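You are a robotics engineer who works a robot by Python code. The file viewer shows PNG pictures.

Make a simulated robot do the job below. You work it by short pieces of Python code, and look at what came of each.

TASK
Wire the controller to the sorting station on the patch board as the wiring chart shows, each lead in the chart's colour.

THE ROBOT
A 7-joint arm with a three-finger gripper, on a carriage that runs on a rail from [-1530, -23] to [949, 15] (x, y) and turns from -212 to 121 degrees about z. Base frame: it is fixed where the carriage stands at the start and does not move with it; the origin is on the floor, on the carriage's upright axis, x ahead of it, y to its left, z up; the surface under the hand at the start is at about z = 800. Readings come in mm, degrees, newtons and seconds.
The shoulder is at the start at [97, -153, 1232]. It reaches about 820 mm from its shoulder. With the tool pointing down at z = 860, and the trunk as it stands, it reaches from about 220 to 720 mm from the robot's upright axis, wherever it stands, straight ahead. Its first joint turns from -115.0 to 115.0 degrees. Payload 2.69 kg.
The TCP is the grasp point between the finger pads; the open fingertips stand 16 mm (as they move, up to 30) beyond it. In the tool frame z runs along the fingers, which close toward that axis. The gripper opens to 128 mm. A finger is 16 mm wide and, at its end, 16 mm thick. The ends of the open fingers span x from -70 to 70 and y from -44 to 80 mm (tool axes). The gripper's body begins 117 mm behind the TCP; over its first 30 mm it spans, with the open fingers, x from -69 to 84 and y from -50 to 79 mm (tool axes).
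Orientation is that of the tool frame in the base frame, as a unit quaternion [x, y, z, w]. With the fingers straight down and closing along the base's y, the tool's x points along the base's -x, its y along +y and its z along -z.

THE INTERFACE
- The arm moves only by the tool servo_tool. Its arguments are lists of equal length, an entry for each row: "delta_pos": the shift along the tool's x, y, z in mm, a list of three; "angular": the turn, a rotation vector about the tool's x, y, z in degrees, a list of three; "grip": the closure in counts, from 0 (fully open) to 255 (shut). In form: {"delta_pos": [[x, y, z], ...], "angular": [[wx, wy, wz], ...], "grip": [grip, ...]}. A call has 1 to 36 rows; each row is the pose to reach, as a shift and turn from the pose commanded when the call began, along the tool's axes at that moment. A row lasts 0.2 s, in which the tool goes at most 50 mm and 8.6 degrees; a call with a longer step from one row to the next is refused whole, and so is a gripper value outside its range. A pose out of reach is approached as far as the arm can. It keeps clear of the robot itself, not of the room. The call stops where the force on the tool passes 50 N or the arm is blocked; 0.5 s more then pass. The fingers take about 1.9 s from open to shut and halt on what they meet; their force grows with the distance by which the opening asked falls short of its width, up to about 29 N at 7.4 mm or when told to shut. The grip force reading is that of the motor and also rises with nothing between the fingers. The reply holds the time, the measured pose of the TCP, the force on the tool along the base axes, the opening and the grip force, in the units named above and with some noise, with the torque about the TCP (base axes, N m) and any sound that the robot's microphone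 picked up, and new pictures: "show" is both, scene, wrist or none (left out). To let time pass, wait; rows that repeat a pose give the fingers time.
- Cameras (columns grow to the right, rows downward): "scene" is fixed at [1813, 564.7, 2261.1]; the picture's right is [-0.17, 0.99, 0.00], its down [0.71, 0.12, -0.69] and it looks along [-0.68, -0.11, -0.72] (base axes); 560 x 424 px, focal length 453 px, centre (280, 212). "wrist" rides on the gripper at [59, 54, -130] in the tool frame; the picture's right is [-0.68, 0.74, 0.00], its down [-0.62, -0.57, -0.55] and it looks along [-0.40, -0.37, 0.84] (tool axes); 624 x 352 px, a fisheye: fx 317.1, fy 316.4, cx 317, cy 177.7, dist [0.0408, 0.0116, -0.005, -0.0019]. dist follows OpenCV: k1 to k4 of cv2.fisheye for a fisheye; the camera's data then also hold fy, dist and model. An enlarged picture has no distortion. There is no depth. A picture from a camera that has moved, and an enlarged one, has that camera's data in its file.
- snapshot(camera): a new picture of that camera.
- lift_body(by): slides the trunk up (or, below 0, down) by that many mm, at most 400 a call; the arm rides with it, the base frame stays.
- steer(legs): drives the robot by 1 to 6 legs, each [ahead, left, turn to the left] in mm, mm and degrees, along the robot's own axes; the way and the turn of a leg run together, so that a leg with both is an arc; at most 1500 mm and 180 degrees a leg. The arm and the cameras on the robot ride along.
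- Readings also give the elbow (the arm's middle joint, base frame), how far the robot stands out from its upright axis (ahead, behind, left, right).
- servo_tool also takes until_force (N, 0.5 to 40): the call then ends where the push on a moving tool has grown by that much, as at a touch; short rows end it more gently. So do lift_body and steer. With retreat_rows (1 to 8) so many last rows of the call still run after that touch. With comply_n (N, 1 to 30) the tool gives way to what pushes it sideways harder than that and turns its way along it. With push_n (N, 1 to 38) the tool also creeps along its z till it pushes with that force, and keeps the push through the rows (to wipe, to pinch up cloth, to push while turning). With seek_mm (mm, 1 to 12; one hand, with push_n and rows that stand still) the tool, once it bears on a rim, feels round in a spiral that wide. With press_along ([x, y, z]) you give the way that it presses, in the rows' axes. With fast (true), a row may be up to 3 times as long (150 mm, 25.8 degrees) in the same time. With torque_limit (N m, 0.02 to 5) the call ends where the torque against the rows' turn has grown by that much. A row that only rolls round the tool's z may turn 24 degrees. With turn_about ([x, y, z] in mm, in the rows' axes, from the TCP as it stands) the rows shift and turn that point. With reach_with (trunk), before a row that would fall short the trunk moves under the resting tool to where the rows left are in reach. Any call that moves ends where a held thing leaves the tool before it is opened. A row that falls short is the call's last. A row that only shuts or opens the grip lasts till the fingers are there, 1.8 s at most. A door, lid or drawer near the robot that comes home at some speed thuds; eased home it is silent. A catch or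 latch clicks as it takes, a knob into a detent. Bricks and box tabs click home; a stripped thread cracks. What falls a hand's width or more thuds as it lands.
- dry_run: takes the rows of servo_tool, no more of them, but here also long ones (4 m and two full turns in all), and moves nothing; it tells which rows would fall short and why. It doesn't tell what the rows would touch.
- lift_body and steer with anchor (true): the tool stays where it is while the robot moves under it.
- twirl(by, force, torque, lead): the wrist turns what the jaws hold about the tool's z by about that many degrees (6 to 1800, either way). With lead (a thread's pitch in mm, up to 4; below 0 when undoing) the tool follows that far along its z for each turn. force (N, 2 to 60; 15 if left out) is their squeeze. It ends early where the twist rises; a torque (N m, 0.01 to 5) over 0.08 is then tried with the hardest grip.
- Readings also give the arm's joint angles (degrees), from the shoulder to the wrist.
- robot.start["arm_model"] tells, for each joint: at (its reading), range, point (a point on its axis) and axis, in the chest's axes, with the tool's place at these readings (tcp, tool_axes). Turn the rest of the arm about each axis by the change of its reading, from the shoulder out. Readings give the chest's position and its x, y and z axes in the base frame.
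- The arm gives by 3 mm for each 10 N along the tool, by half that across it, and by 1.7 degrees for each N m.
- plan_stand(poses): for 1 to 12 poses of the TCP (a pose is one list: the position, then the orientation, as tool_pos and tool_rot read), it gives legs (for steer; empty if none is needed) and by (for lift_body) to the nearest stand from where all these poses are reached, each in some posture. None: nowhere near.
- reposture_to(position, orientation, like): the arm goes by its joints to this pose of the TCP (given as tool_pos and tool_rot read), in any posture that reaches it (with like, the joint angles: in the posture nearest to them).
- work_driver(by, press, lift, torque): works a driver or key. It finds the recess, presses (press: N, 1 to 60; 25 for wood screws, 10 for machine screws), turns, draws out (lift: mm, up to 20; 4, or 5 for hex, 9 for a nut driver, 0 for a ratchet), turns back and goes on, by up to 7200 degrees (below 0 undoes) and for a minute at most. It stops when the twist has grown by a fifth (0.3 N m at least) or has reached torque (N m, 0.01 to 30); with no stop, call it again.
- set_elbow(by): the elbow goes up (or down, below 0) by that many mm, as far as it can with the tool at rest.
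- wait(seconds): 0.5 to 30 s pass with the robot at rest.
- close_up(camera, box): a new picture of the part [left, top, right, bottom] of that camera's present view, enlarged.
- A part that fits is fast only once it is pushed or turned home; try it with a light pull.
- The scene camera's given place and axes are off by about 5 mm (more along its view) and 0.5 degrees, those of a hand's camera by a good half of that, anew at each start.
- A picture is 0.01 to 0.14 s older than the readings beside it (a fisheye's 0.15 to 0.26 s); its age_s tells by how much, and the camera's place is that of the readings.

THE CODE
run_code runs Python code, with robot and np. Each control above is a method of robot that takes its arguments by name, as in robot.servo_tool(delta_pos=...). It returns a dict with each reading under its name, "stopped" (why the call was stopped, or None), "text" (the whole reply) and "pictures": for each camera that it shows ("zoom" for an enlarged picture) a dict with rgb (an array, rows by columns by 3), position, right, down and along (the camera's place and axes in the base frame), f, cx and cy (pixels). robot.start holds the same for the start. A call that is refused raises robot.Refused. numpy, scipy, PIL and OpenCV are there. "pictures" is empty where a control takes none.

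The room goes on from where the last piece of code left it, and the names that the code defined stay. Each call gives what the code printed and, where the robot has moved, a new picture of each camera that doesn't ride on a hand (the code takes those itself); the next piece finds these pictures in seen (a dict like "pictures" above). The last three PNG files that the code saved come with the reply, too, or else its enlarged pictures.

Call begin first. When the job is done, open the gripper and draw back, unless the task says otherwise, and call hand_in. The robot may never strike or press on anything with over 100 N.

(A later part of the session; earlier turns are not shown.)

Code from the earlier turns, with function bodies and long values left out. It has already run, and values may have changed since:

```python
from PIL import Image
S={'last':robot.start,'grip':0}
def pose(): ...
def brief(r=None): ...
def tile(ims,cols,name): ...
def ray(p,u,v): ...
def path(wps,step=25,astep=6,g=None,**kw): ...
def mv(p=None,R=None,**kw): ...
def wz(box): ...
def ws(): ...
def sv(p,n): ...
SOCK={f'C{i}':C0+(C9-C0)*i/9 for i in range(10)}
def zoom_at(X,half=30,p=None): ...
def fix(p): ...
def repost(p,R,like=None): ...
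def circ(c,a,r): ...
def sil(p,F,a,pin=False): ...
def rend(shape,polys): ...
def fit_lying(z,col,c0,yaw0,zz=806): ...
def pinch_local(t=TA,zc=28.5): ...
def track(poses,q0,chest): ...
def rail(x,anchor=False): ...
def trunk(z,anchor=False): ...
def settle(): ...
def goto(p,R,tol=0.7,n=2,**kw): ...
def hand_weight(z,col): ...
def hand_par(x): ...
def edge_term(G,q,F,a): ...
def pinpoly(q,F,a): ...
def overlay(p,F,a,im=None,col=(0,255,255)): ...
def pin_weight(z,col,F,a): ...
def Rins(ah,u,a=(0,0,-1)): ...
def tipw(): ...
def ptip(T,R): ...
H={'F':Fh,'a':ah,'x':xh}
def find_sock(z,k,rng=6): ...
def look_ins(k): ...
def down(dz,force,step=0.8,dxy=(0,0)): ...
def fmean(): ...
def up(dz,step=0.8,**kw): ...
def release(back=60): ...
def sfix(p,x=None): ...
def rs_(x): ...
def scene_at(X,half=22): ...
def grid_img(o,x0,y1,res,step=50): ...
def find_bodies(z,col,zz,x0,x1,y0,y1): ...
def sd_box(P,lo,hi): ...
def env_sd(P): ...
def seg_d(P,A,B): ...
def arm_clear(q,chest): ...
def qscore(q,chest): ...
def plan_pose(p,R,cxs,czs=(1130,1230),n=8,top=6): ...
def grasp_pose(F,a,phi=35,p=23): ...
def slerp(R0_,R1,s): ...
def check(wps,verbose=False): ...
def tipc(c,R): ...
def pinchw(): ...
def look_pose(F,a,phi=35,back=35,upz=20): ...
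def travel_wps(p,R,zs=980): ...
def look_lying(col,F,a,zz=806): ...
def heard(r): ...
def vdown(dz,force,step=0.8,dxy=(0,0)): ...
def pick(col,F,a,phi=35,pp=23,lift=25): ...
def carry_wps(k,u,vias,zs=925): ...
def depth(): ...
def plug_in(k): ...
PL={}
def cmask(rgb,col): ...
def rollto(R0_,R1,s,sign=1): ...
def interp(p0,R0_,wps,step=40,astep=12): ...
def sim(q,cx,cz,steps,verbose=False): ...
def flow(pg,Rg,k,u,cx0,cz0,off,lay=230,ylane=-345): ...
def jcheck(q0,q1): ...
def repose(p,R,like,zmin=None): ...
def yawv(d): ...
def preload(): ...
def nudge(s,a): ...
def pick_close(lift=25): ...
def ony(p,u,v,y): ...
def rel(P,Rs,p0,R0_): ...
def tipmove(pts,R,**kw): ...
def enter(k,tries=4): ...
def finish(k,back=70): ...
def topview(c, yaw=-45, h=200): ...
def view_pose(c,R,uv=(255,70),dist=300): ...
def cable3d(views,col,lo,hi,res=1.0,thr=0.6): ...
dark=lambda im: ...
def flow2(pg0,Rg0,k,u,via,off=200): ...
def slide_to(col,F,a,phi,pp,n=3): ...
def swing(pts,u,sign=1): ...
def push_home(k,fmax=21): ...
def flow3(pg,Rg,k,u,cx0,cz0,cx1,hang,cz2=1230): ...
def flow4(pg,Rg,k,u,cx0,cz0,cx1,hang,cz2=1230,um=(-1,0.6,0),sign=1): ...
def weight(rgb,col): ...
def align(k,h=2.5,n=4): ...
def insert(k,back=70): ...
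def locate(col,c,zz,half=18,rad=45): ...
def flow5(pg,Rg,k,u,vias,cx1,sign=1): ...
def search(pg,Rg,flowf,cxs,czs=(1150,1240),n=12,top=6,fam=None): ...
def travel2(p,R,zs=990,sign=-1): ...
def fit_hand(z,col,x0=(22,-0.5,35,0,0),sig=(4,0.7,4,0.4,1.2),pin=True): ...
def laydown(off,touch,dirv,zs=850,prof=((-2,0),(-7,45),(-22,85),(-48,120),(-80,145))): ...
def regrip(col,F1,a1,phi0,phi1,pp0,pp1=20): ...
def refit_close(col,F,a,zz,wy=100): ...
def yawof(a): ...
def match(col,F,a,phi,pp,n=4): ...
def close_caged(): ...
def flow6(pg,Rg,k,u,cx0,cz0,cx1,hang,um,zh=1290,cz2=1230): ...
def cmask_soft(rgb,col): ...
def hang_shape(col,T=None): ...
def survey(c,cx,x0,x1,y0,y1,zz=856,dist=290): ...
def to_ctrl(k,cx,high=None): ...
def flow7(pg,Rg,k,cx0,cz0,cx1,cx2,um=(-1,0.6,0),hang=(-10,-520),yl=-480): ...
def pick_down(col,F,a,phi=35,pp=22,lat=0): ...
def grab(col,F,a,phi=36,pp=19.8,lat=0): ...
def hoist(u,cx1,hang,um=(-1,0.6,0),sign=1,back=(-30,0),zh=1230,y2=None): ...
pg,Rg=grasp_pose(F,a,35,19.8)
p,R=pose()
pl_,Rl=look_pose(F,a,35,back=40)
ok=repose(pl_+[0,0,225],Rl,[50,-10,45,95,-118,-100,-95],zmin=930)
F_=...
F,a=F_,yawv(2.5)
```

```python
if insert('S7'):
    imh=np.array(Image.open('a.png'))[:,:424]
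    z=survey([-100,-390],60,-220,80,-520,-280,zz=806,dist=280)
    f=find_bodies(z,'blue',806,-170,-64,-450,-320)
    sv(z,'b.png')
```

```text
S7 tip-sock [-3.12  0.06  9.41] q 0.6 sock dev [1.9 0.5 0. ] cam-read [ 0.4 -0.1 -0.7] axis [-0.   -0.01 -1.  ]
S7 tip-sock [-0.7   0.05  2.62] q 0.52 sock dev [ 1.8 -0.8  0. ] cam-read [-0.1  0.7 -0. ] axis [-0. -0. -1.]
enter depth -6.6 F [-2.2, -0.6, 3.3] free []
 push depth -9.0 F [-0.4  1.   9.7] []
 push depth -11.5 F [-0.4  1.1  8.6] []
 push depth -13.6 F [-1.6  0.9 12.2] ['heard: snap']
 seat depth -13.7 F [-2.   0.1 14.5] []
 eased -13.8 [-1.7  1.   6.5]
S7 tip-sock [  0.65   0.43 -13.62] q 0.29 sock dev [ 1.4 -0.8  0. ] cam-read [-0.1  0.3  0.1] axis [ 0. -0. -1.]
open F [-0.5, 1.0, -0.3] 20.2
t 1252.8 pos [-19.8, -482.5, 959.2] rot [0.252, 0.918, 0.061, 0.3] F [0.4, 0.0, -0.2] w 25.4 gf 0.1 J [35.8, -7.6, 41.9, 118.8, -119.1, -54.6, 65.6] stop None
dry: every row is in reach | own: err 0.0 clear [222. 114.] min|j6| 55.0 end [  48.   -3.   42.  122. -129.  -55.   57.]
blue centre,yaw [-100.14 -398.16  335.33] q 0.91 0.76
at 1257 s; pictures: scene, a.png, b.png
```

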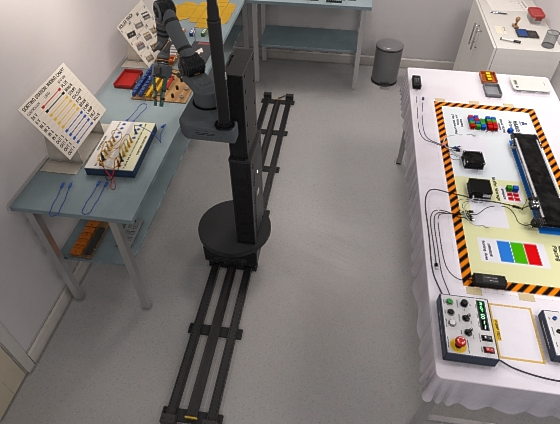

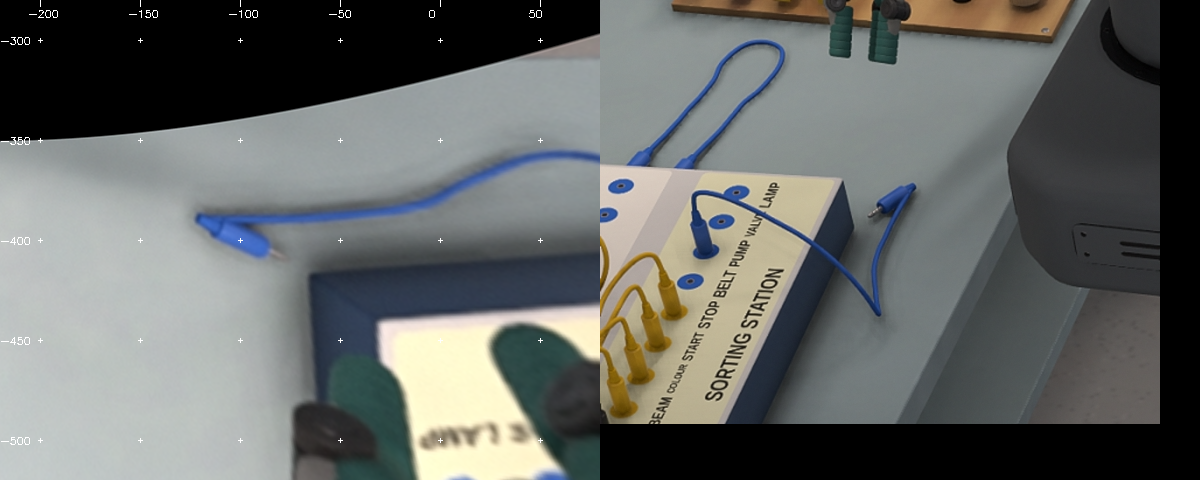

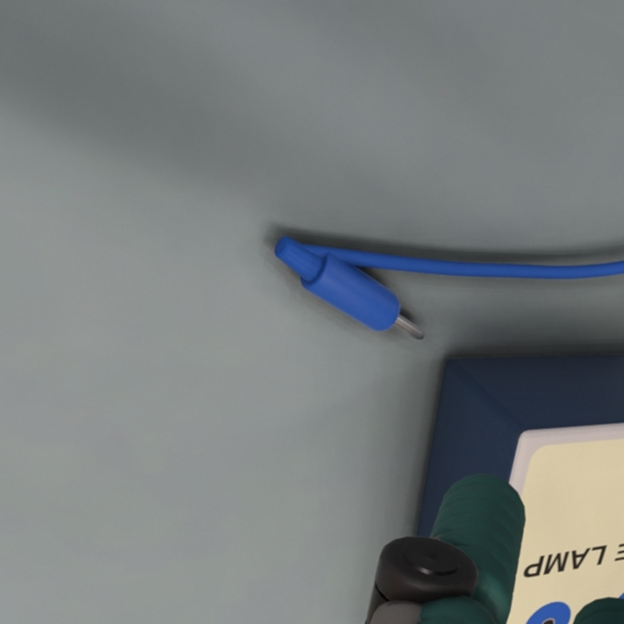

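```python
F,a=f[0][:2]
pg,Rg=grasp_pose(F,a,35,20)
res=search(pg,Rg,lambda cx,cz:flow5(pg,Rg,'C6',[-1,0,0],[0,-480,1030],200),[-30,40,100],czs=(1200,),top=5,fam=-1)
pl_,Rl=look_pose(F,a,35,back=40)
w=travel2(pl_+[0,0,50],Rl,990)
if check(w+[(pl_,Rl)]):
    path(w,g=210); r=mv(pl_,Rl,step=10); brief()
    F_,a_,q,im=look_lying('blue',F,a); tile([im,ws()['rgb']],2,'a.png')
```

```text
27 100 1200 [  61.    2.   79.   98. -111.  -67. -129.] [  34.   -2.   62.   84. -124.  -69.   82.]
8 40 1200 [  84.  -38.   78.  106.  -91.  -63. -138.] [  41.  -12.   62.   83. -123.  -68.   84.]
5 100 1200 [ -10.   91.   97.   39. -114. -115.  -89.] [ -11.   55.   72.   59. -126.  -91.   91.]
1 40 1200 [ -34.  112.   99.   33. -110. -118.  -83.] [ -17.   63.   76.   49. -124.  -98.   96.]
1 40 1200 [ 111.  -72.   80.   90.  -91.  -68. -120.] [  50.  -24.   63.   80. -121.  -69.   87.]
dry: every row is in reach | own: err 0.0 clear [60. 96.] min|j6| 56.0 end [  66.   -5.   75.  104. -110.  -65. -132.]
t 1267.0 pos [-162.3, -371.8, 849.3] rot [0.789, -0.406, 0.46, -0.021] F [0.4, -0.8, 0.2] w 22.6 gf 0.1 J [65.6, -4.5, 75.2, 103.8, -110.1, -65.1, -131.4] stop None
lying [-100.63 -397.29  -24.39] q 0.86 moved [-0.5  0.9  0. ]
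at 1268 s; pictures: scene, a.png
```

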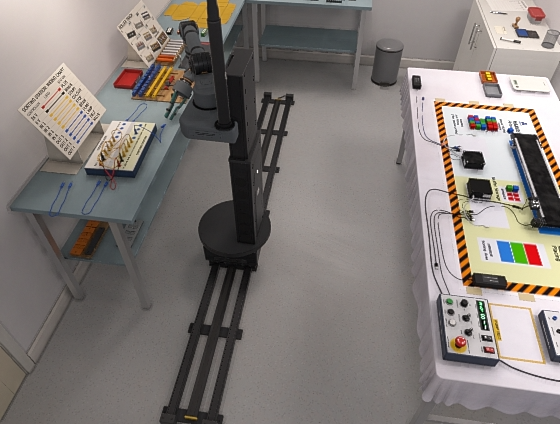

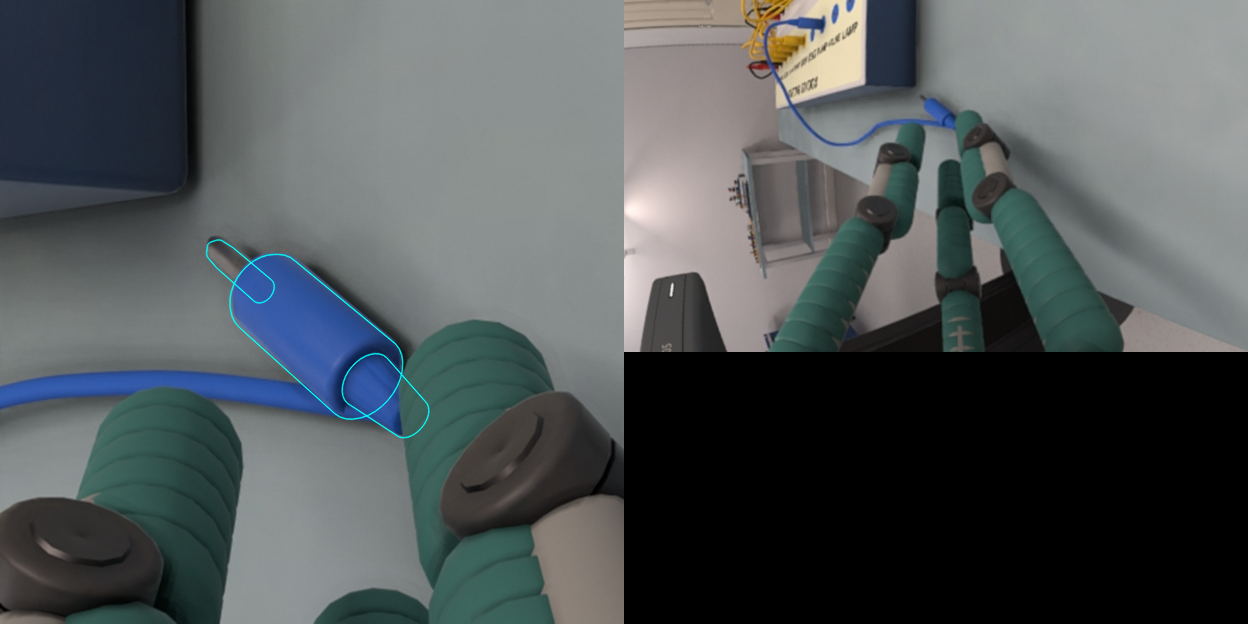

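```python
import inspect
print(pose(),F_,a_)
```

```text
(array([-162.3, -372. ,  849.5]), array([[ 0.25, -0.62,  0.74],
       [-0.66, -0.67, -0.34],
       [ 0.71, -0.41, -0.58]])) [ -88.79 -402.66  806.  ] [ 0.91 -0.41  0.  ]
at 1268 s; pictures: none, as the robot has not moved
```

```python
F_,a_,q,im=look_lying('blue',F_,a_,806)
v=ws()
Image.fromarray(im).save('a.png'); Image.fromarray(v['rgb']).save('b.png')
s=robot.snapshot(camera='scene')['pictures']['scene']; Image.fromarray(s['rgb']).save('c.png')
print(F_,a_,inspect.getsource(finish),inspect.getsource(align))
```

```text
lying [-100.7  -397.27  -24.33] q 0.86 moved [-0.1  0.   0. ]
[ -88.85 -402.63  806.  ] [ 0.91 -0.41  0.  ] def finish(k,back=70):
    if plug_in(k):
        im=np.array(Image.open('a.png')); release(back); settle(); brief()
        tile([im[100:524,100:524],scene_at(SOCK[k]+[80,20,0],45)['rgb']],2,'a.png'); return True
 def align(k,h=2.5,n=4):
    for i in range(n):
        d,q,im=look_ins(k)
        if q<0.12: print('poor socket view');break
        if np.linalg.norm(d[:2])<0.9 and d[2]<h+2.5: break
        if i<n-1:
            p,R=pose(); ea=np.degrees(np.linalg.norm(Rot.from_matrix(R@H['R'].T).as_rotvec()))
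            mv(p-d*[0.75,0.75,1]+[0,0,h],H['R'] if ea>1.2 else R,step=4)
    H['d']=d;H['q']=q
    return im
at 1268 s; pictures: scene, a.png, b.png, c.png
```

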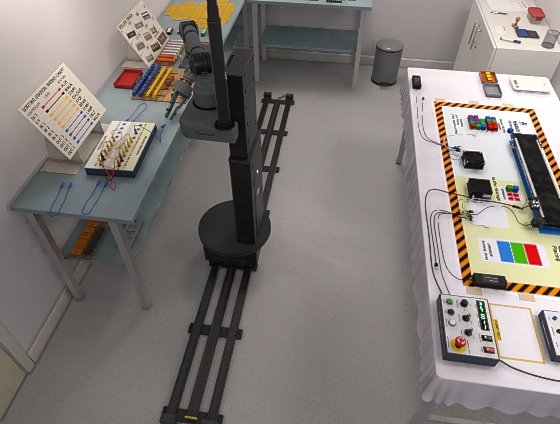

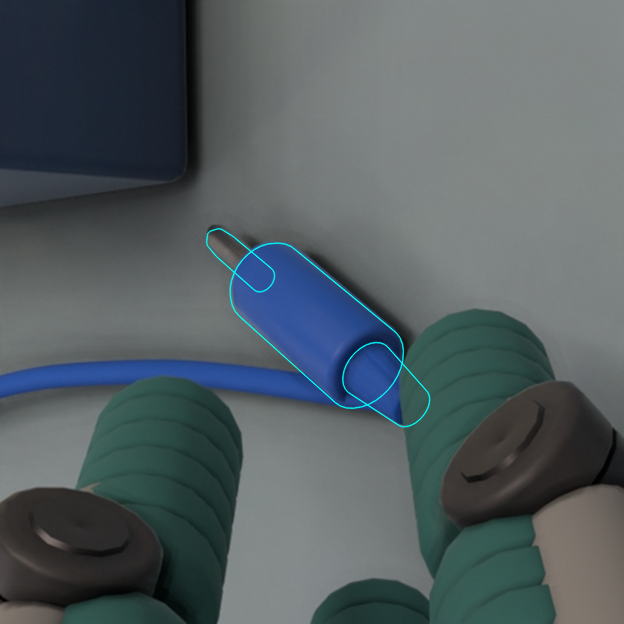

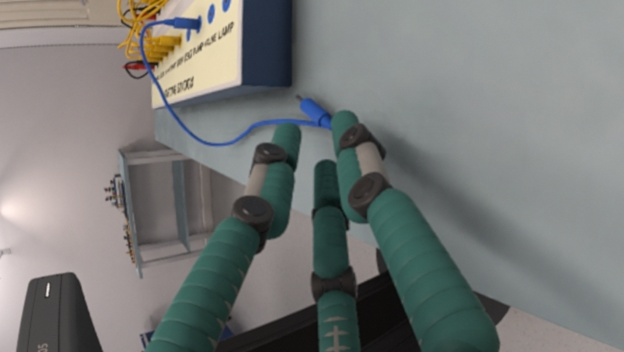

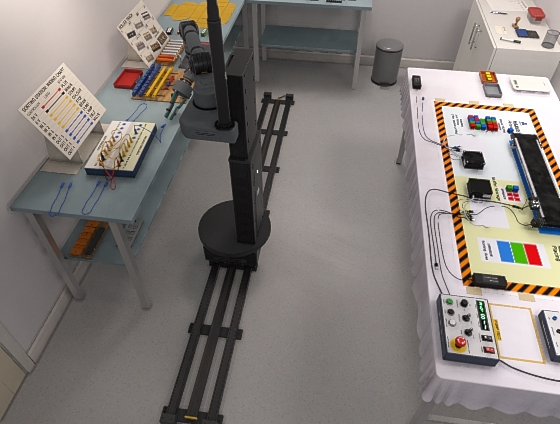

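```python
ok=grab('blue',F_,a_,35,20,lat=2.2); print(ok); brief()
Image.fromarray(ws()['rgb']).save('b.png')
```

```text
close refit q 0.96 d [ -1.5  -1.1 -12.9]
close refit q 0.98 d [  0.3   0.1 -13.7]
touch1 2.7 True
touch2 0.5 False w 18.2
preload [-0.4, -1.4, 6.1] z 0.4 q 0.92 along 1.6 lat -1.2 dz -1.0
after nudge -0.1 -0.3
closed w 15.6 29.2 [0.1, 1.4, 3.5]
lifted w 15.6
hand [21.5  -0.87 36.14  0.14  2.13] 0.91
True
t 1288.0 pos [-125.2, -386.3, 853.3] rot [0.788, -0.407, 0.461, -0.019] F [0.2, 0.5, -0.9] w 15.6 gf 28.9 J [62.2, -5.0, 73.9, 111.7, -103.0, -60.8, -140.0] stop None
at 1288 s; pictures: scene, a.png, b.png
```

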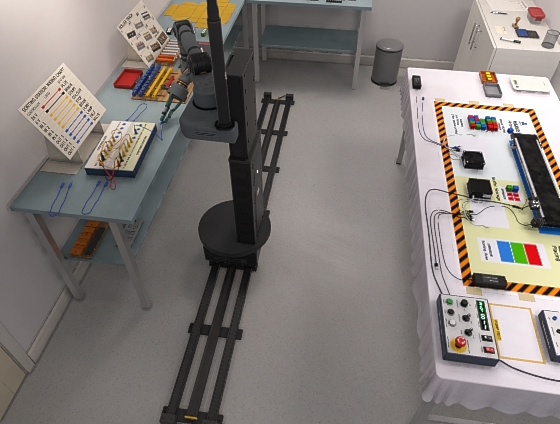

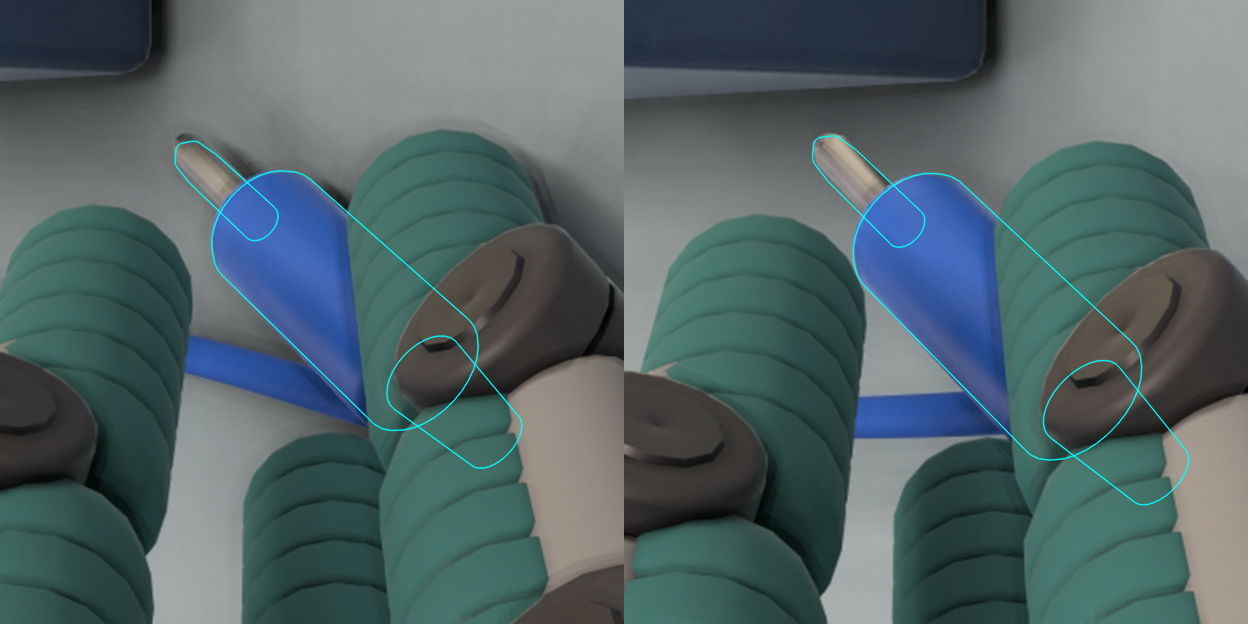

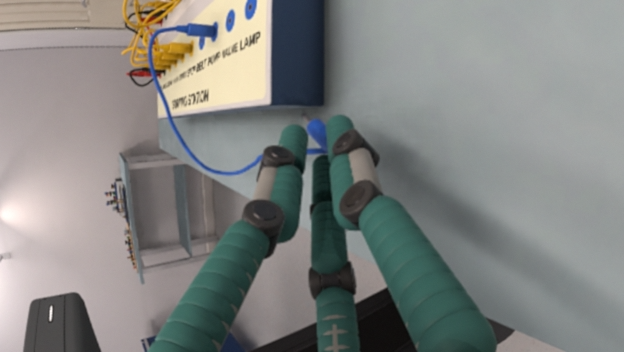

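```python
print(SOCK['C6'],tipw())
ok=to_ctrl('C6',200); print(ok, tipw())
tile([ws()['rgb'],scene_at(np.array([130,-520,900]),170)['rgb']],2,'a.png')
```

```text
[  84.   -571.54  849.6 ] [ -76.4  -410.56  830.14]
dry: every row is in reach | own: err 0.2 clear [103.  76.] min|j6| 55.0 end [  23.   -8.   25.  110. -119.  -71.   99.]
dry: every row is in reach | own: err 0.0 clear [167. 169.] min|j6| 69.0 end [  32.   -1.   61.   84. -123.  -69.   82.]
t 1306.8 pos [60.5, -570.4, 912.5] rot [0.252, 0.917, 0.058, 0.305] F [0.0, 0.1, 1.0] w 15.6 gf 29.5 J [31.5, -1.2, 61.1, 84.7, -122.9, -68.8, 81.1] stop None
True [  84.66 -571.7   858.45]
Traceback (most recent call last):
  File "code138", line 3, in <module>
    tile([ws()['rgb'],scene_at(np.array([130,-520,900]),170)['rgb']],2,'a.png')
                      ~~~~~~~~^^^^^^^^^^^^^^^^^^^^^^^^^^^^^^
  File "code33", line 9, in scene_at
    u,v=proj(sfix(robot.start['pictures']['scene']),X); return sfix(sz([u-half*1.32,v-half,u+half*1.32,v+half]))
                                                                    ~~^^^^^^^^^^^^^^^^^^^^^^^^^^^^^^^^^^^^^^^^^
  File "code8", line 7, in sz
    def sz(box): return robot.close_up(camera='scene',box=[int(round(b)) for b in box])['pictures']['zoom']
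                        ~~~~~~~~~~~~~~^^^^^^^^^^^^^^^^^^^^^^^^^^^^^^^^^^^^^^^^^^^^^^^^^
Refused: -104 is not a number from 0 to 560
at 1307 s; pictures: scene
```

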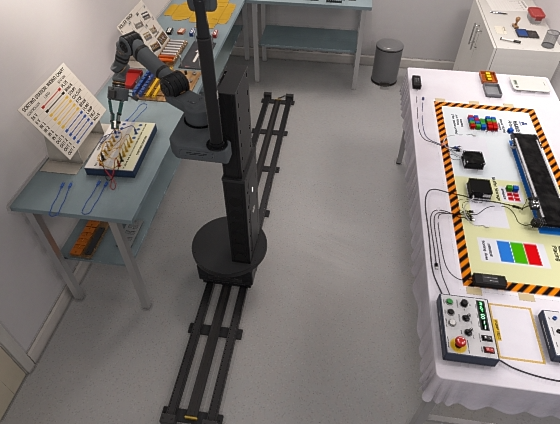

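```python
Image.fromarray(ws()['rgb']).save('b.png'); Image.fromarray(scene_at(np.array([130,-520,900]),45)['rgb']).save('a.png')
```

```text
at 1307 s; pictures: b.png, a.png
```

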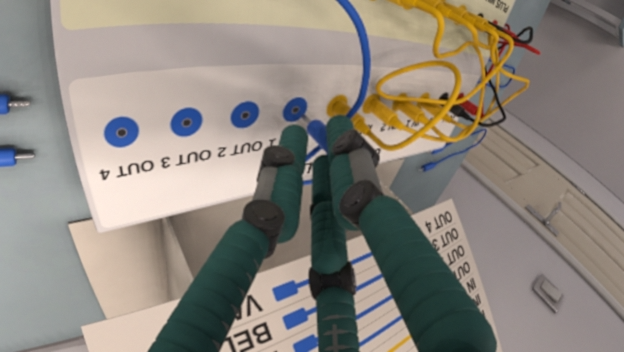

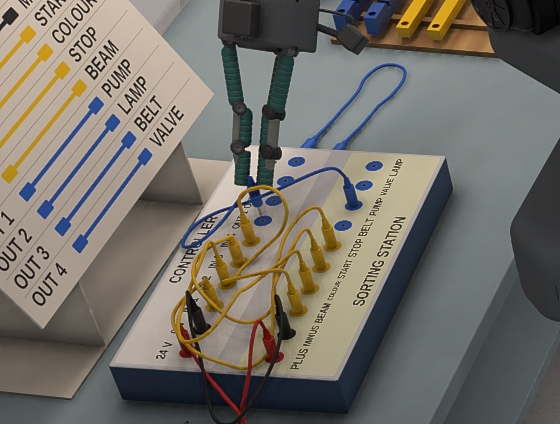

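```python
ok=insert('C6'); print(ok)
Image.fromarray(ws()['rgb']).save('b.png')
```

```text
C6 tip-sock [0.03 0.82 8.52] q 0.61 sock dev [2.1 0.2 0. ] cam-read [ 1.5  1.3 -0.4] axis [ 0. -0. -1.]
C6 tip-sock [-0.19 -0.77  2.97] q 0.59 sock dev [ 1.6 -0.2  0. ] cam-read [ 0.1 -0.1  0.4] axis [ 0. -0. -1.]
enter depth -6.7 F [0.6, 0.6, 2.4] free []
 push depth -7.5 F [0.6 0.1 7.1] []
 push depth -9.6 F [ 0.8 -0.5 12.3] []
 push depth -12.5 F [0.5 0.6 9.8] ['heard: snap']
 seat depth -12.5 F [ 1.  -0.4 15.1] []
 eased -12.5 [ 0.6 -0.8  5.1]
C6 tip-sock [ -1.37   1.31 -12.3 ] q 0.3 sock dev [ 2.6 -1.3  0. ] cam-read [-0.5  0.5  0.1] axis [ 0. -0. -1.]
open F [-0.5, 0.3, -0.2] 20.1
t 1325.5 pos [22.7, -567.9, 959.3] rot [0.253, 0.916, 0.058, 0.305] F [-0.2, -0.1, 0.2] w 24.8 gf 0.0 J [33.8, 0.2, 57.3, 78.7, -123.6, -80.4, 89.4] stop None
True
at 1325 s; pictures: scene, a.png, b.png
```

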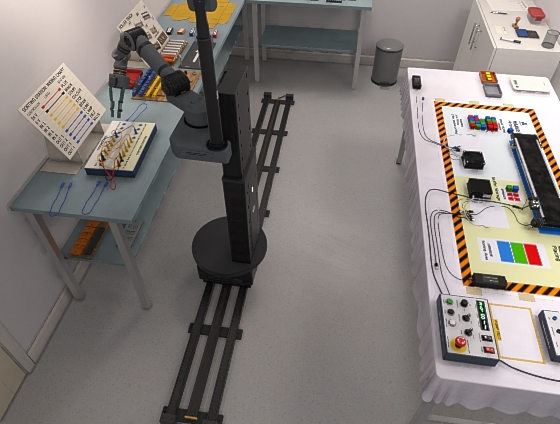

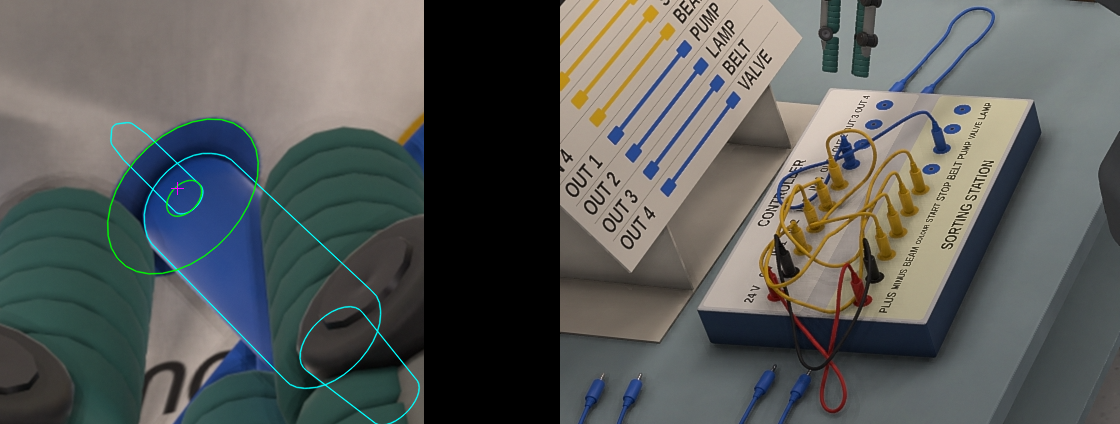

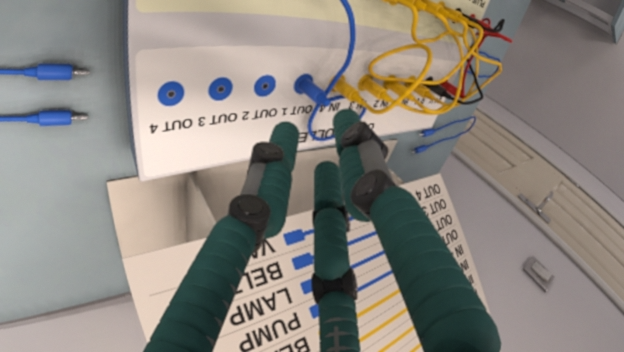

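```python
F3,a3=PL['+blue1'][1][:2]
pg,Rg=grasp_pose(F3,a3,35,20)
res=search(pg,Rg,lambda cx0,cz0: flow7(pg,Rg,'S9',cx0,cz0,370,270,hang=(-10,-500)),[500,550,600,660],czs=(1150,1200,1240),fam=1,top=8)
z=scene_at([420,-540,820],30); Image.fromarray(z['rgb']).save('a.png')
```

```text
33 600 1240 [ -50.   63.   91.   69. -105.   62.  -11.] [ -25.  100.   61.  102.   75.   39. -133.]
32 550 1200 [ -45.   49.   81.   85. -103.   65.   -4.] [ -18.   93.   59.  107.   80.   39. -140.]
27 550 1200 [-60.  67.  85.  72. -99.  65. -16.] [ -34.  108.   63.   93.   67.   40. -122.]
25 550 1240 [ -38.   40.   88.   81. -103.   65.   -0.] [ -12.   87.   58.  112.   86.   39. -147.]
24 550 1240 [ -37.   38.   88.   82. -103.   65.    1.] [ -10.   85.   58.  113.   87.   39. -148.]
17 660 1150 [ -15.   27.   70.  104. -114.   63.    5.] [  -4.   78.   57.  118.   93.   40. -155.]
16 600 1150 [ -20.   23.   69.  105. -107.   64.    5.] [  -3.   78.   57.  119.   94.   40. -156.]
13 660 1240 [-62.  84. 100.  43. -98.  58. -32.] [ -50.  121.   68.   79.   55.   42. -107.]
at 1325 s; pictures: a.png
```

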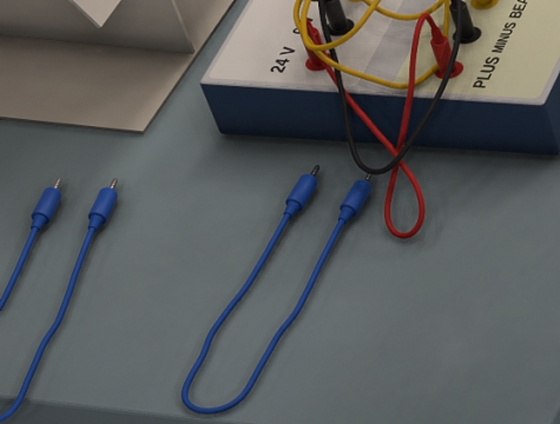

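```python
p,R=pose(); mv(p+[0,20,110],R); trunk(1230); rail(570); brief()
lp,Rg=look_pose(F3,a3,35)
ok=repose(lp+[0,0,200],Rg,[-45,52,85,78,-103,64,-6],zmin=930); print(ok)
```

```text
t 1330.7 pos [383.5, -544.5, 1094.7] rot [0.255, 0.916, 0.058, 0.305] F [-0.6, 0.7, -0.2] w 24.8 gf 0.0 J [34.4, 0.6, 42.1, 80.8, -120.3, -95.3, 101.9] stop None
repose [-54.  54.  49. 100. -91.  70. -26.] 0.0 clear(env,zmin,arm,self) [ 55. 990. 188. 204.]
t 1335.0 pos [452.8, -542.8, 1048.4] rot [0.217, 0.859, -0.125, -0.446] F [-0.2, -0.4, -1.1] w 24.8 gf 0.1 J [-52.1, 51.9, 49.0, 101.0, -91.7, 69.7, -25.0] stop None
True
at 1335 s; pictures: scene
```

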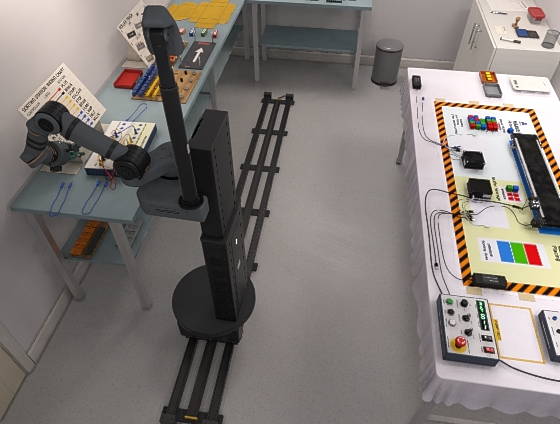

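```python
w=[(lp+[30,0,80],Rg)]
if check(w): path(w,step=15,g=210)
settle(); v=ws(); Image.fromarray(v['rgb']).save('b.png')
zw=fix(zoom_at([390,-500,840],110,v)); zs=scene_at([400,-500,850],25)
for col in ('black','red'):
    try:
        P=cable3d([zw,zs],lambda im:cmask_soft(im,col),np.array([345,-600,800]),np.array([480,-420,930]),res=2.0,thr=0.25)
        for xx in range(350,480,15):
            m=np.abs(P[:,0]-xx)<3
            if m.any(): print(col,xx,P[m].min(0)[1:],P[m].max(0)[1:],m.sum())
    except Exception as e: print(col,e)
tile([zw['rgb'],zs['rgb']],2,'a.png')
```

```text
dry: every row is in reach | own: err 0.0 clear [211. 205.] min|j6| 68.0 end [-53.  49.  69.  92. -94.  68. -11.]
black 350 [-600.  824.] [-474.  862.] 1230
black 365 [-598.  800.] [-470.  874.] 1511
black 380 [-584.  800.] [-460.  884.] 943
black 395 [-574.  800.] [-460.  896.] 1309
black 410 [-560.  800.] [-478.  906.] 664
black 425 [-550.  800.] [-468.  918.] 676
black 440 [-546.  800.] [-460.  928.] 371
black 455 [-546.  800.] [-468.  928.] 235
black 470 [-544.  800.] [-484.  894.] 86
red 350 [-600.  824.] [-474.  862.] 1230
red 365 [-598.  800.] [-470.  874.] 1511
red 380 [-584.  800.] [-460.  884.] 943
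red 395 [-574.  800.] [-460.  896.] 1309
red 410 [-560.  800.] [-478.  906.] 664
red 425 [-550.  800.] [-468.  918.] 676
red 440 [-546.  800.] [-460.  928.] 371
red 455 [-546.  800.] [-468.  928.] 235
red 470 [-544.  800.] [-484.  894.] 86
at 1338 s; pictures: scene, b.png, a.png
```

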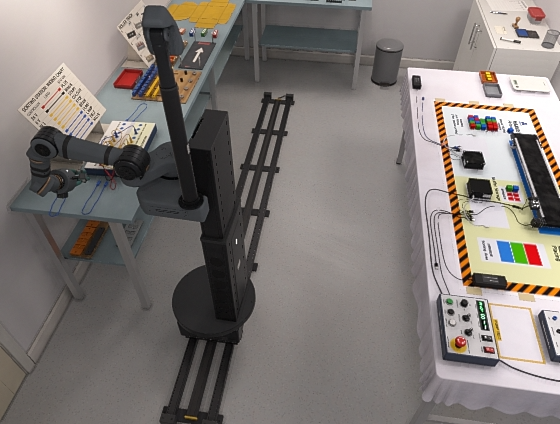

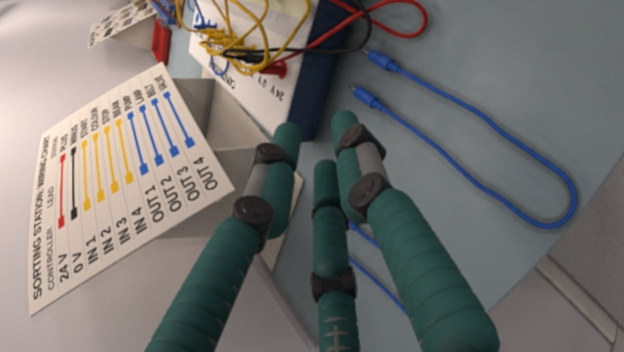

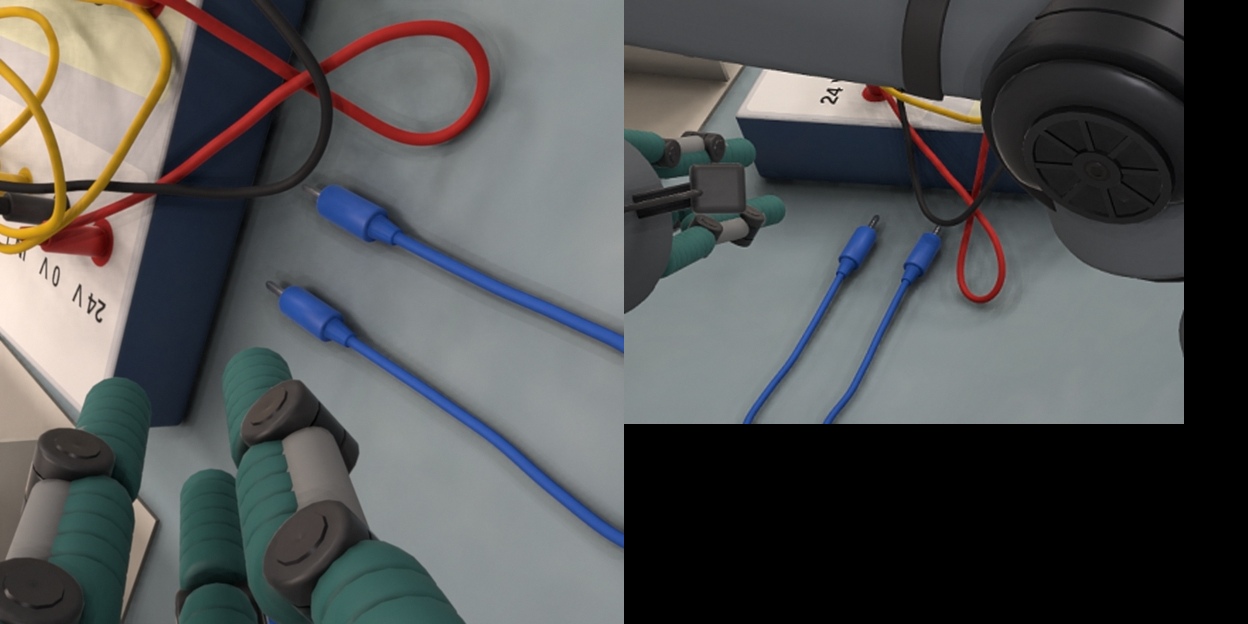

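```python
w=[(lp,Rg)]
if check(w): path(w,step=12,g=210)
F_,a_,q,im=look_lying('blue',F3,a3,806); brief()
tile([im,ws()['rgb']],2,'a.png')
```

```text
dry: every row is in reach | own: err 0.0 clear [126. 212.] min|j6| 65.0 end [ -48.   47.   83.   83. -100.   65.   -4.]
lying [ 389.9  -542.51 -177.23] q 0.68 moved [1.  1.3 0. ]
t 1340.2 pos [450.4, -542.2, 850.2] rot [0.218, 0.859, -0.125, -0.447] F [0.3, -0.8, -0.3] w 22.1 gf 0.0 J [-47.2, 45.9, 83.6, 83.3, -100.0, 65.7, -3.9] stop None
at 1340 s; pictures: scene, a.png
```

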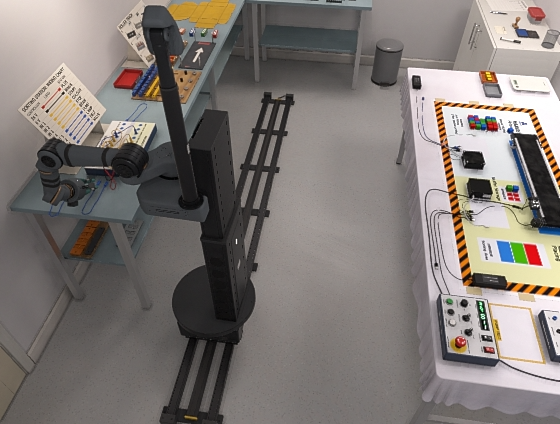

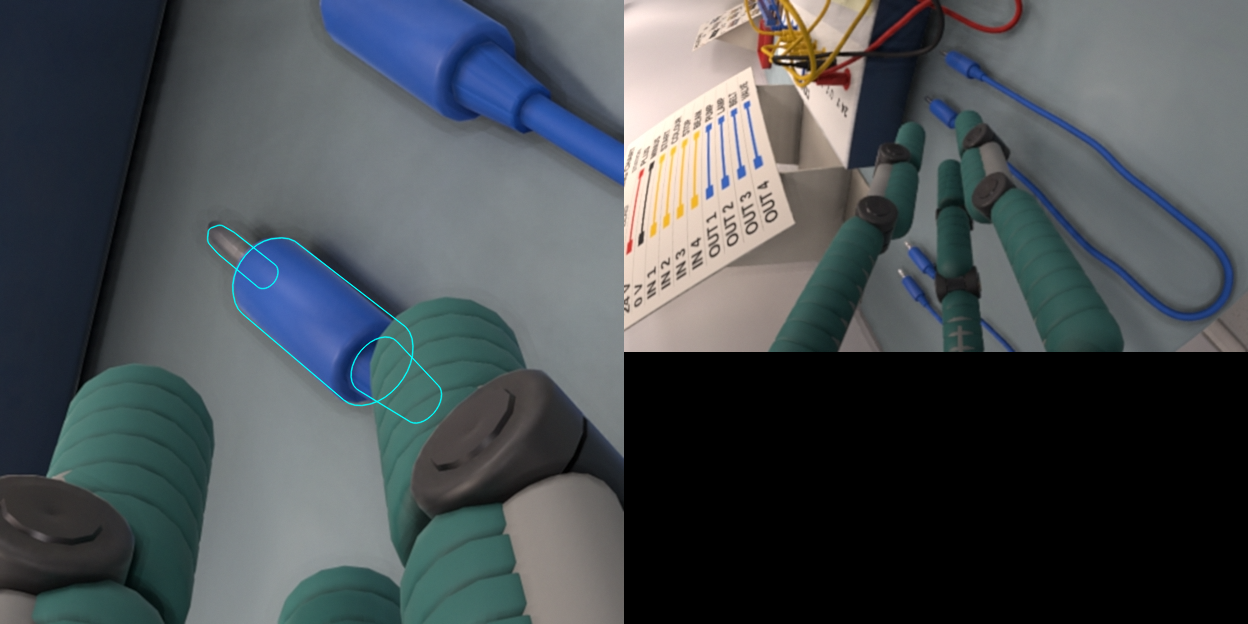

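```python
ok=grab('blue',F_,a_,35,19.8); print(ok); brief()
```

```text
close refit q 0.95 d [ 1.8 -2.8 -7.1]
close refit q 0.94 d [-1.2 -1.1 -5.1]
close refit q 0.94 d [-0.2  0.2 -5. ]
touch1 2.6 True
touch2 1.4 True w 18.0
preload [0.9, 2.7, 4.4] z -0.5 q 0.94 along -0.2 lat -0.4 dz -0.1
closed w 15.6 28.7 [0.6, 0.1, 4.0]
lifted w 15.6
hand [21.4  -1.05 36.93 -0.06  2.48] 0.88
True
t 1355.1 pos [415.7, -542.8, 849.9] rot [0.208, 0.862, -0.129, -0.444] F [0.0, 0.0, 0.0] w 15.6 gf 29.5 J [-47.1, 51.4, 82.5, 85.5, -106.8, 63.6, -2.1] stop None
at 1355 s; pictures: scene, a.png
```

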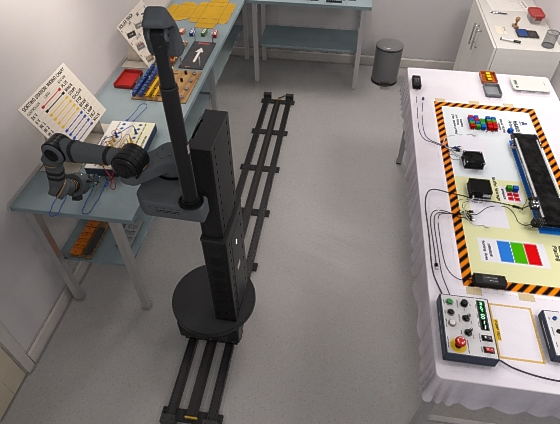

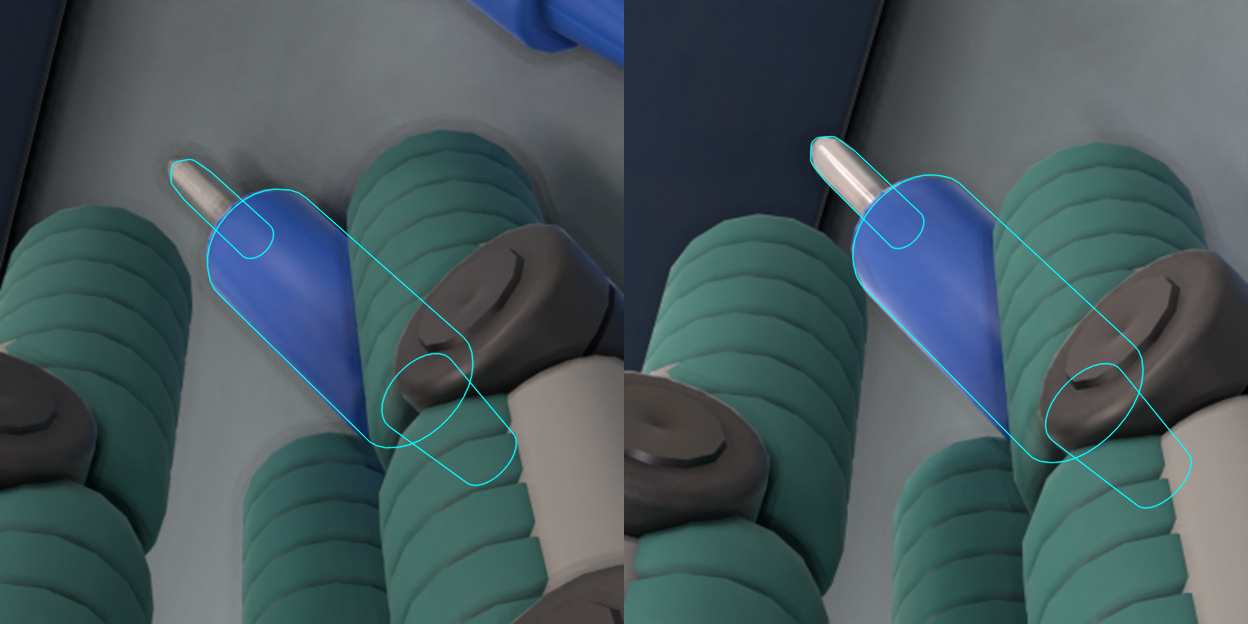

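```python
Ri=Rins(H['a'],[0,1,0]); p,R=pose(); q0=np.array(S['last']['joint angles']); cz0=S['last']['chest position'][2]; cx0=S['last']['chest position'][0]
st=flow6(p,R,'S9',[0,1,0],cx0,cz0,170,[-190,-470],(-1,0.6,0))
st[2]=('p',[(pp_+[0,(-500+542)*s,0],RR) for (pp_,RR),s in zip(st[2][1],(.25,.5,.75,1))])
st=st[:5]+[('p',[ptip([-190,-470,1130],Ri)]),('trunk',1240),('rail',100),('p',[ptip([-250,-470,1000],Ri),ptip([-280,-470,950],Ri)]),('rail',270),('p',[ptip(SOCK['S9']+[0,0,60],Ri),ptip(SOCK['S9'],Ri)])]
print(sim(q0,cx0,cz0,st,True))
```

```text
567.8 1229.2 [-50.  51.  71.  92. -99.  66.  -8.] 59 [157. 213.]
   567.8 1360 [  15.   41.   16.  113.   14.   82. -125.] 32 [339. 126.]
   567.8 1360 [ 19.  57.   9. 107.  24.  68. -84.] 27 [492. 124.]
   170 1360 [  12.   67.   30.  120.   55.   45. -116.] 30 [464. 169.]
   100 1240 [  11.   69.   42.  115.   64.   43. -127.] 45 [267. 166.]
   270 1240 [ -10.   86.   60.  113.   90.   41. -153.] 19 [188. 170.]
(np.float64(19.309495966091106), array([ -10.43,   86.17,   59.93,  112.79,   90.25,   40.68, -152.69]))
at 1355 s; pictures: none, as the robot has not moved
```

```python
ok=hoist([0,1,0],170,[-190,-470,1170],back=(45,0),zh=1290,y2=-500); print(ok)
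if ok:
    P,zs_,zw_=hang_shape('blue'); tile([zs_['rgb'],ws()['rgb']],2,'a.png')
```

```text
dry: every row is in reach | own: err 0.2 clear [339. 134.] min|j6| 40.0 end [ 13.  63.  10. 105.  23.  70. -86.]
dry: every row is in reach | own: err 0.0 clear [502. 171.] min|j6| 50.0 end [  10.   67.   24.  117.   45.   50. -106.]
t 1379.2 pos [-188.5, -444.1, 1222.8] rot [0.824, 0.47, -0.181, 0.261] F [0.7, -0.3, -0.6] w 15.6 gf 29.4 J [10.1, 67.1, 24.4, 116.9, 44.7, 50.0, -106.3] stop None
[-190.17 -468.72 1169.21]
True
50 [  8. -18.] [12. 19.] 13 | 20 [ 2. -0.] [5. 8.] 176 | -10 [  4. -32.] [1. 2.] 21 | -40 [-34. -54.] [44. 50.] 196 | -70 [50. 32.] [26. 17.] 351 | -100 [44. 14.] [28. 15.] 590 | -130 [ 32. -14.] [40. 15.] 881 | -160 [  6. -36.] [65. 19.] 1587 | -190 [-16. -60.] [71. 19.] 1405 | -220 [-28. -76.] [45. 19.] 908 | -250 [ -38. -100.] [38. 25.] 703 | -280 [ 20. -64.] [46. 24.] 513 | -310 [  6. -44.] [24. 17.] 297 |
at 1382 s; pictures: scene, a.png
```

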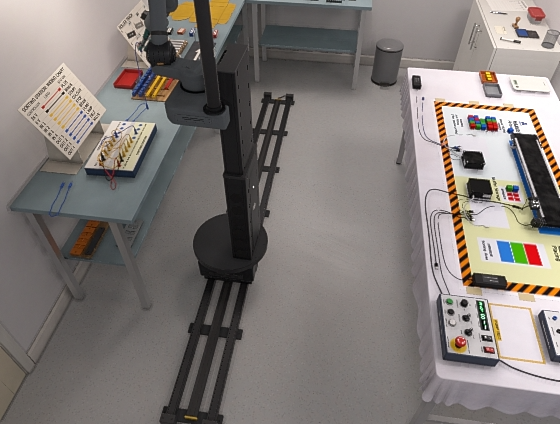

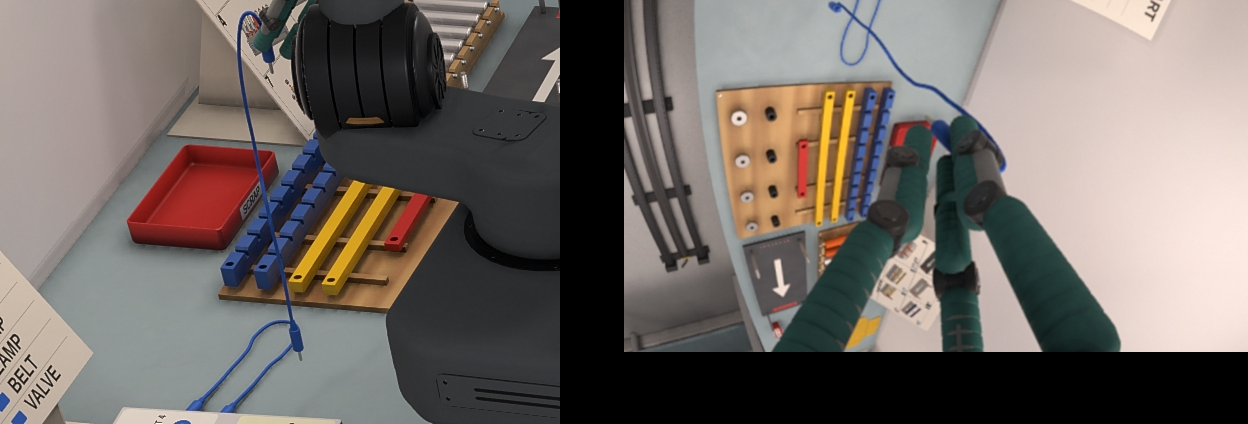

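```python
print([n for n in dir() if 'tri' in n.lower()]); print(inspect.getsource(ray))
v=fix(ws()); T=tipw()
def cl2(c1,p1,c2,p2):
    o1,d1=ray(c1,*p1);o2,d2=ray(c2,*p2);A=np.c_[d1,-d2];t=np.linalg.lstsq(A,o2-o1,rcond=None)[0];X1=o1+d1*t[0];X2=o2+d2*t[1];return (X1+X2)/2,np.linalg.norm(X1-X2)
sp=np.array([(240,30),(241,70),(249,115),(258,160),(266,205),(275,250),(286,295),(295,325),(301,361)],float)
spd=np.c_[np.interp(np.arange(30,361,2),sp[:,1],sp[:,0]),np.arange(30,361,2)]
for wp in [(368,145),(340,110),(312,90),(286,80),(270,62),(250,35),(228,17),(210,6)]:
    b=min((cl2(v,wp,zs_,s) for s in spd),key=lambda t:t[1]); print(wp,(b[0]-T).round(0),round(b[1],1))
Image.fromarray(wz([180,0,400,200])['rgb']).save('a.png')
```

```text
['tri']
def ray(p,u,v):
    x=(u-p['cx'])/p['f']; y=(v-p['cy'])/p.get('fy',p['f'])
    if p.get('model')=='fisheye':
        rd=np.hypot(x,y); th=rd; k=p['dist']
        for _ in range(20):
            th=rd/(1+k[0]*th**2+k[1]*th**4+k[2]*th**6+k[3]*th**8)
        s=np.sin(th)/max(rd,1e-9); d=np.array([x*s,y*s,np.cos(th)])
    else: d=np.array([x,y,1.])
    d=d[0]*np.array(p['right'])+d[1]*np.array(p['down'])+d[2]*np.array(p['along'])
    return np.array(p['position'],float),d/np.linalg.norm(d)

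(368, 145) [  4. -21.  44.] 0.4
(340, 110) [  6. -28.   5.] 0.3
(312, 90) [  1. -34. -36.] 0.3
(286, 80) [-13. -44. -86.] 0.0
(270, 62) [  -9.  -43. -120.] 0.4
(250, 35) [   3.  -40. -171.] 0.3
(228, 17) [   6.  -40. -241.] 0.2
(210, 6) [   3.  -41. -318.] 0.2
at 1384 s; pictures: a.png
```

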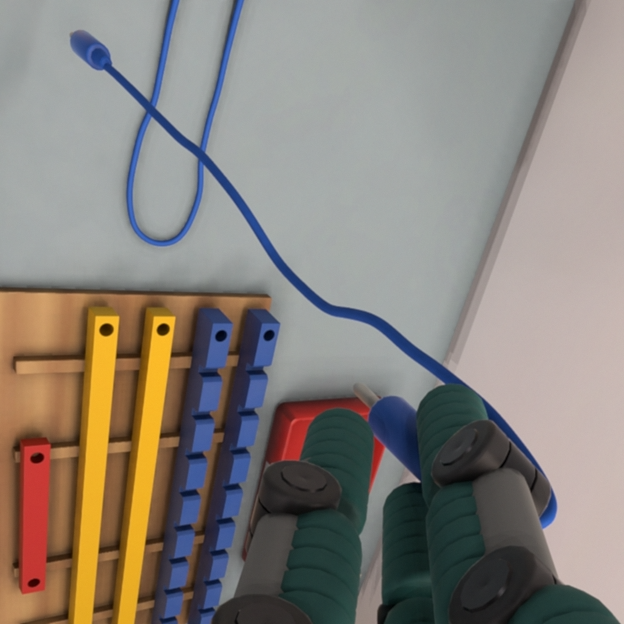

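```python
off=np.array([3,-41,-319.]); Ri=H['R']
tipmove([np.r_[-108,-420+41,1155]],Ri,step=8); trunk(1280,anchor=True); brief(); print(tipw())
r=laydown(off,[-108,-420],yawv(180),zs=800,prof=((-2,0),(-10,35),(-30,65),(-60,85),(-110,100),(-150,112)))
settle(); brief(); print(tipw())
z,f=locate('blue',[-135,-420],806,half=30,rad=60)
tile([z['rgb'],ws()['rgb']],2,'a.png')
```

```text
dry: every row is in reach | own: err 0.0 clear [504.  73.] min|j6| 50.0 end [   8.   87.   16.  139.   46.   51. -130.]
t 1389.0 pos [-104.6, -355.0, 1211.5] rot [0.827, 0.464, -0.18, 0.261] F [-1.3, -0.1, -0.2] w 15.6 gf 29.3 J [5.2, 89.6, 3.5, 129.5, 27.4, 67.3, -112.2] stop None
[-106.25 -379.58 1157.89]
dry: every row is in reach | own: err 0.0 clear [502.  82.] min|j6| 64.0 end [   5.   90.    7.  131.   30.   64. -115.]
dry: every row is in reach | own: err 0.0 clear [313.  84.] min|j6| 48.0 end [   9.   84.   48.  111.   53.   48. -134.]
t 1400.6 pos [-223.9, -354.9, 1023.0] rot [0.825, 0.467, -0.18, 0.262] F [-0.7, 0.0, -0.4] w 15.6 gf 28.7 J [9.0, 83.9, 47.9, 110.3, 51.8, 48.8, -133.1] stop None
[-225.45 -379.58  969.44]
at 1401 s; pictures: scene, a.png
```

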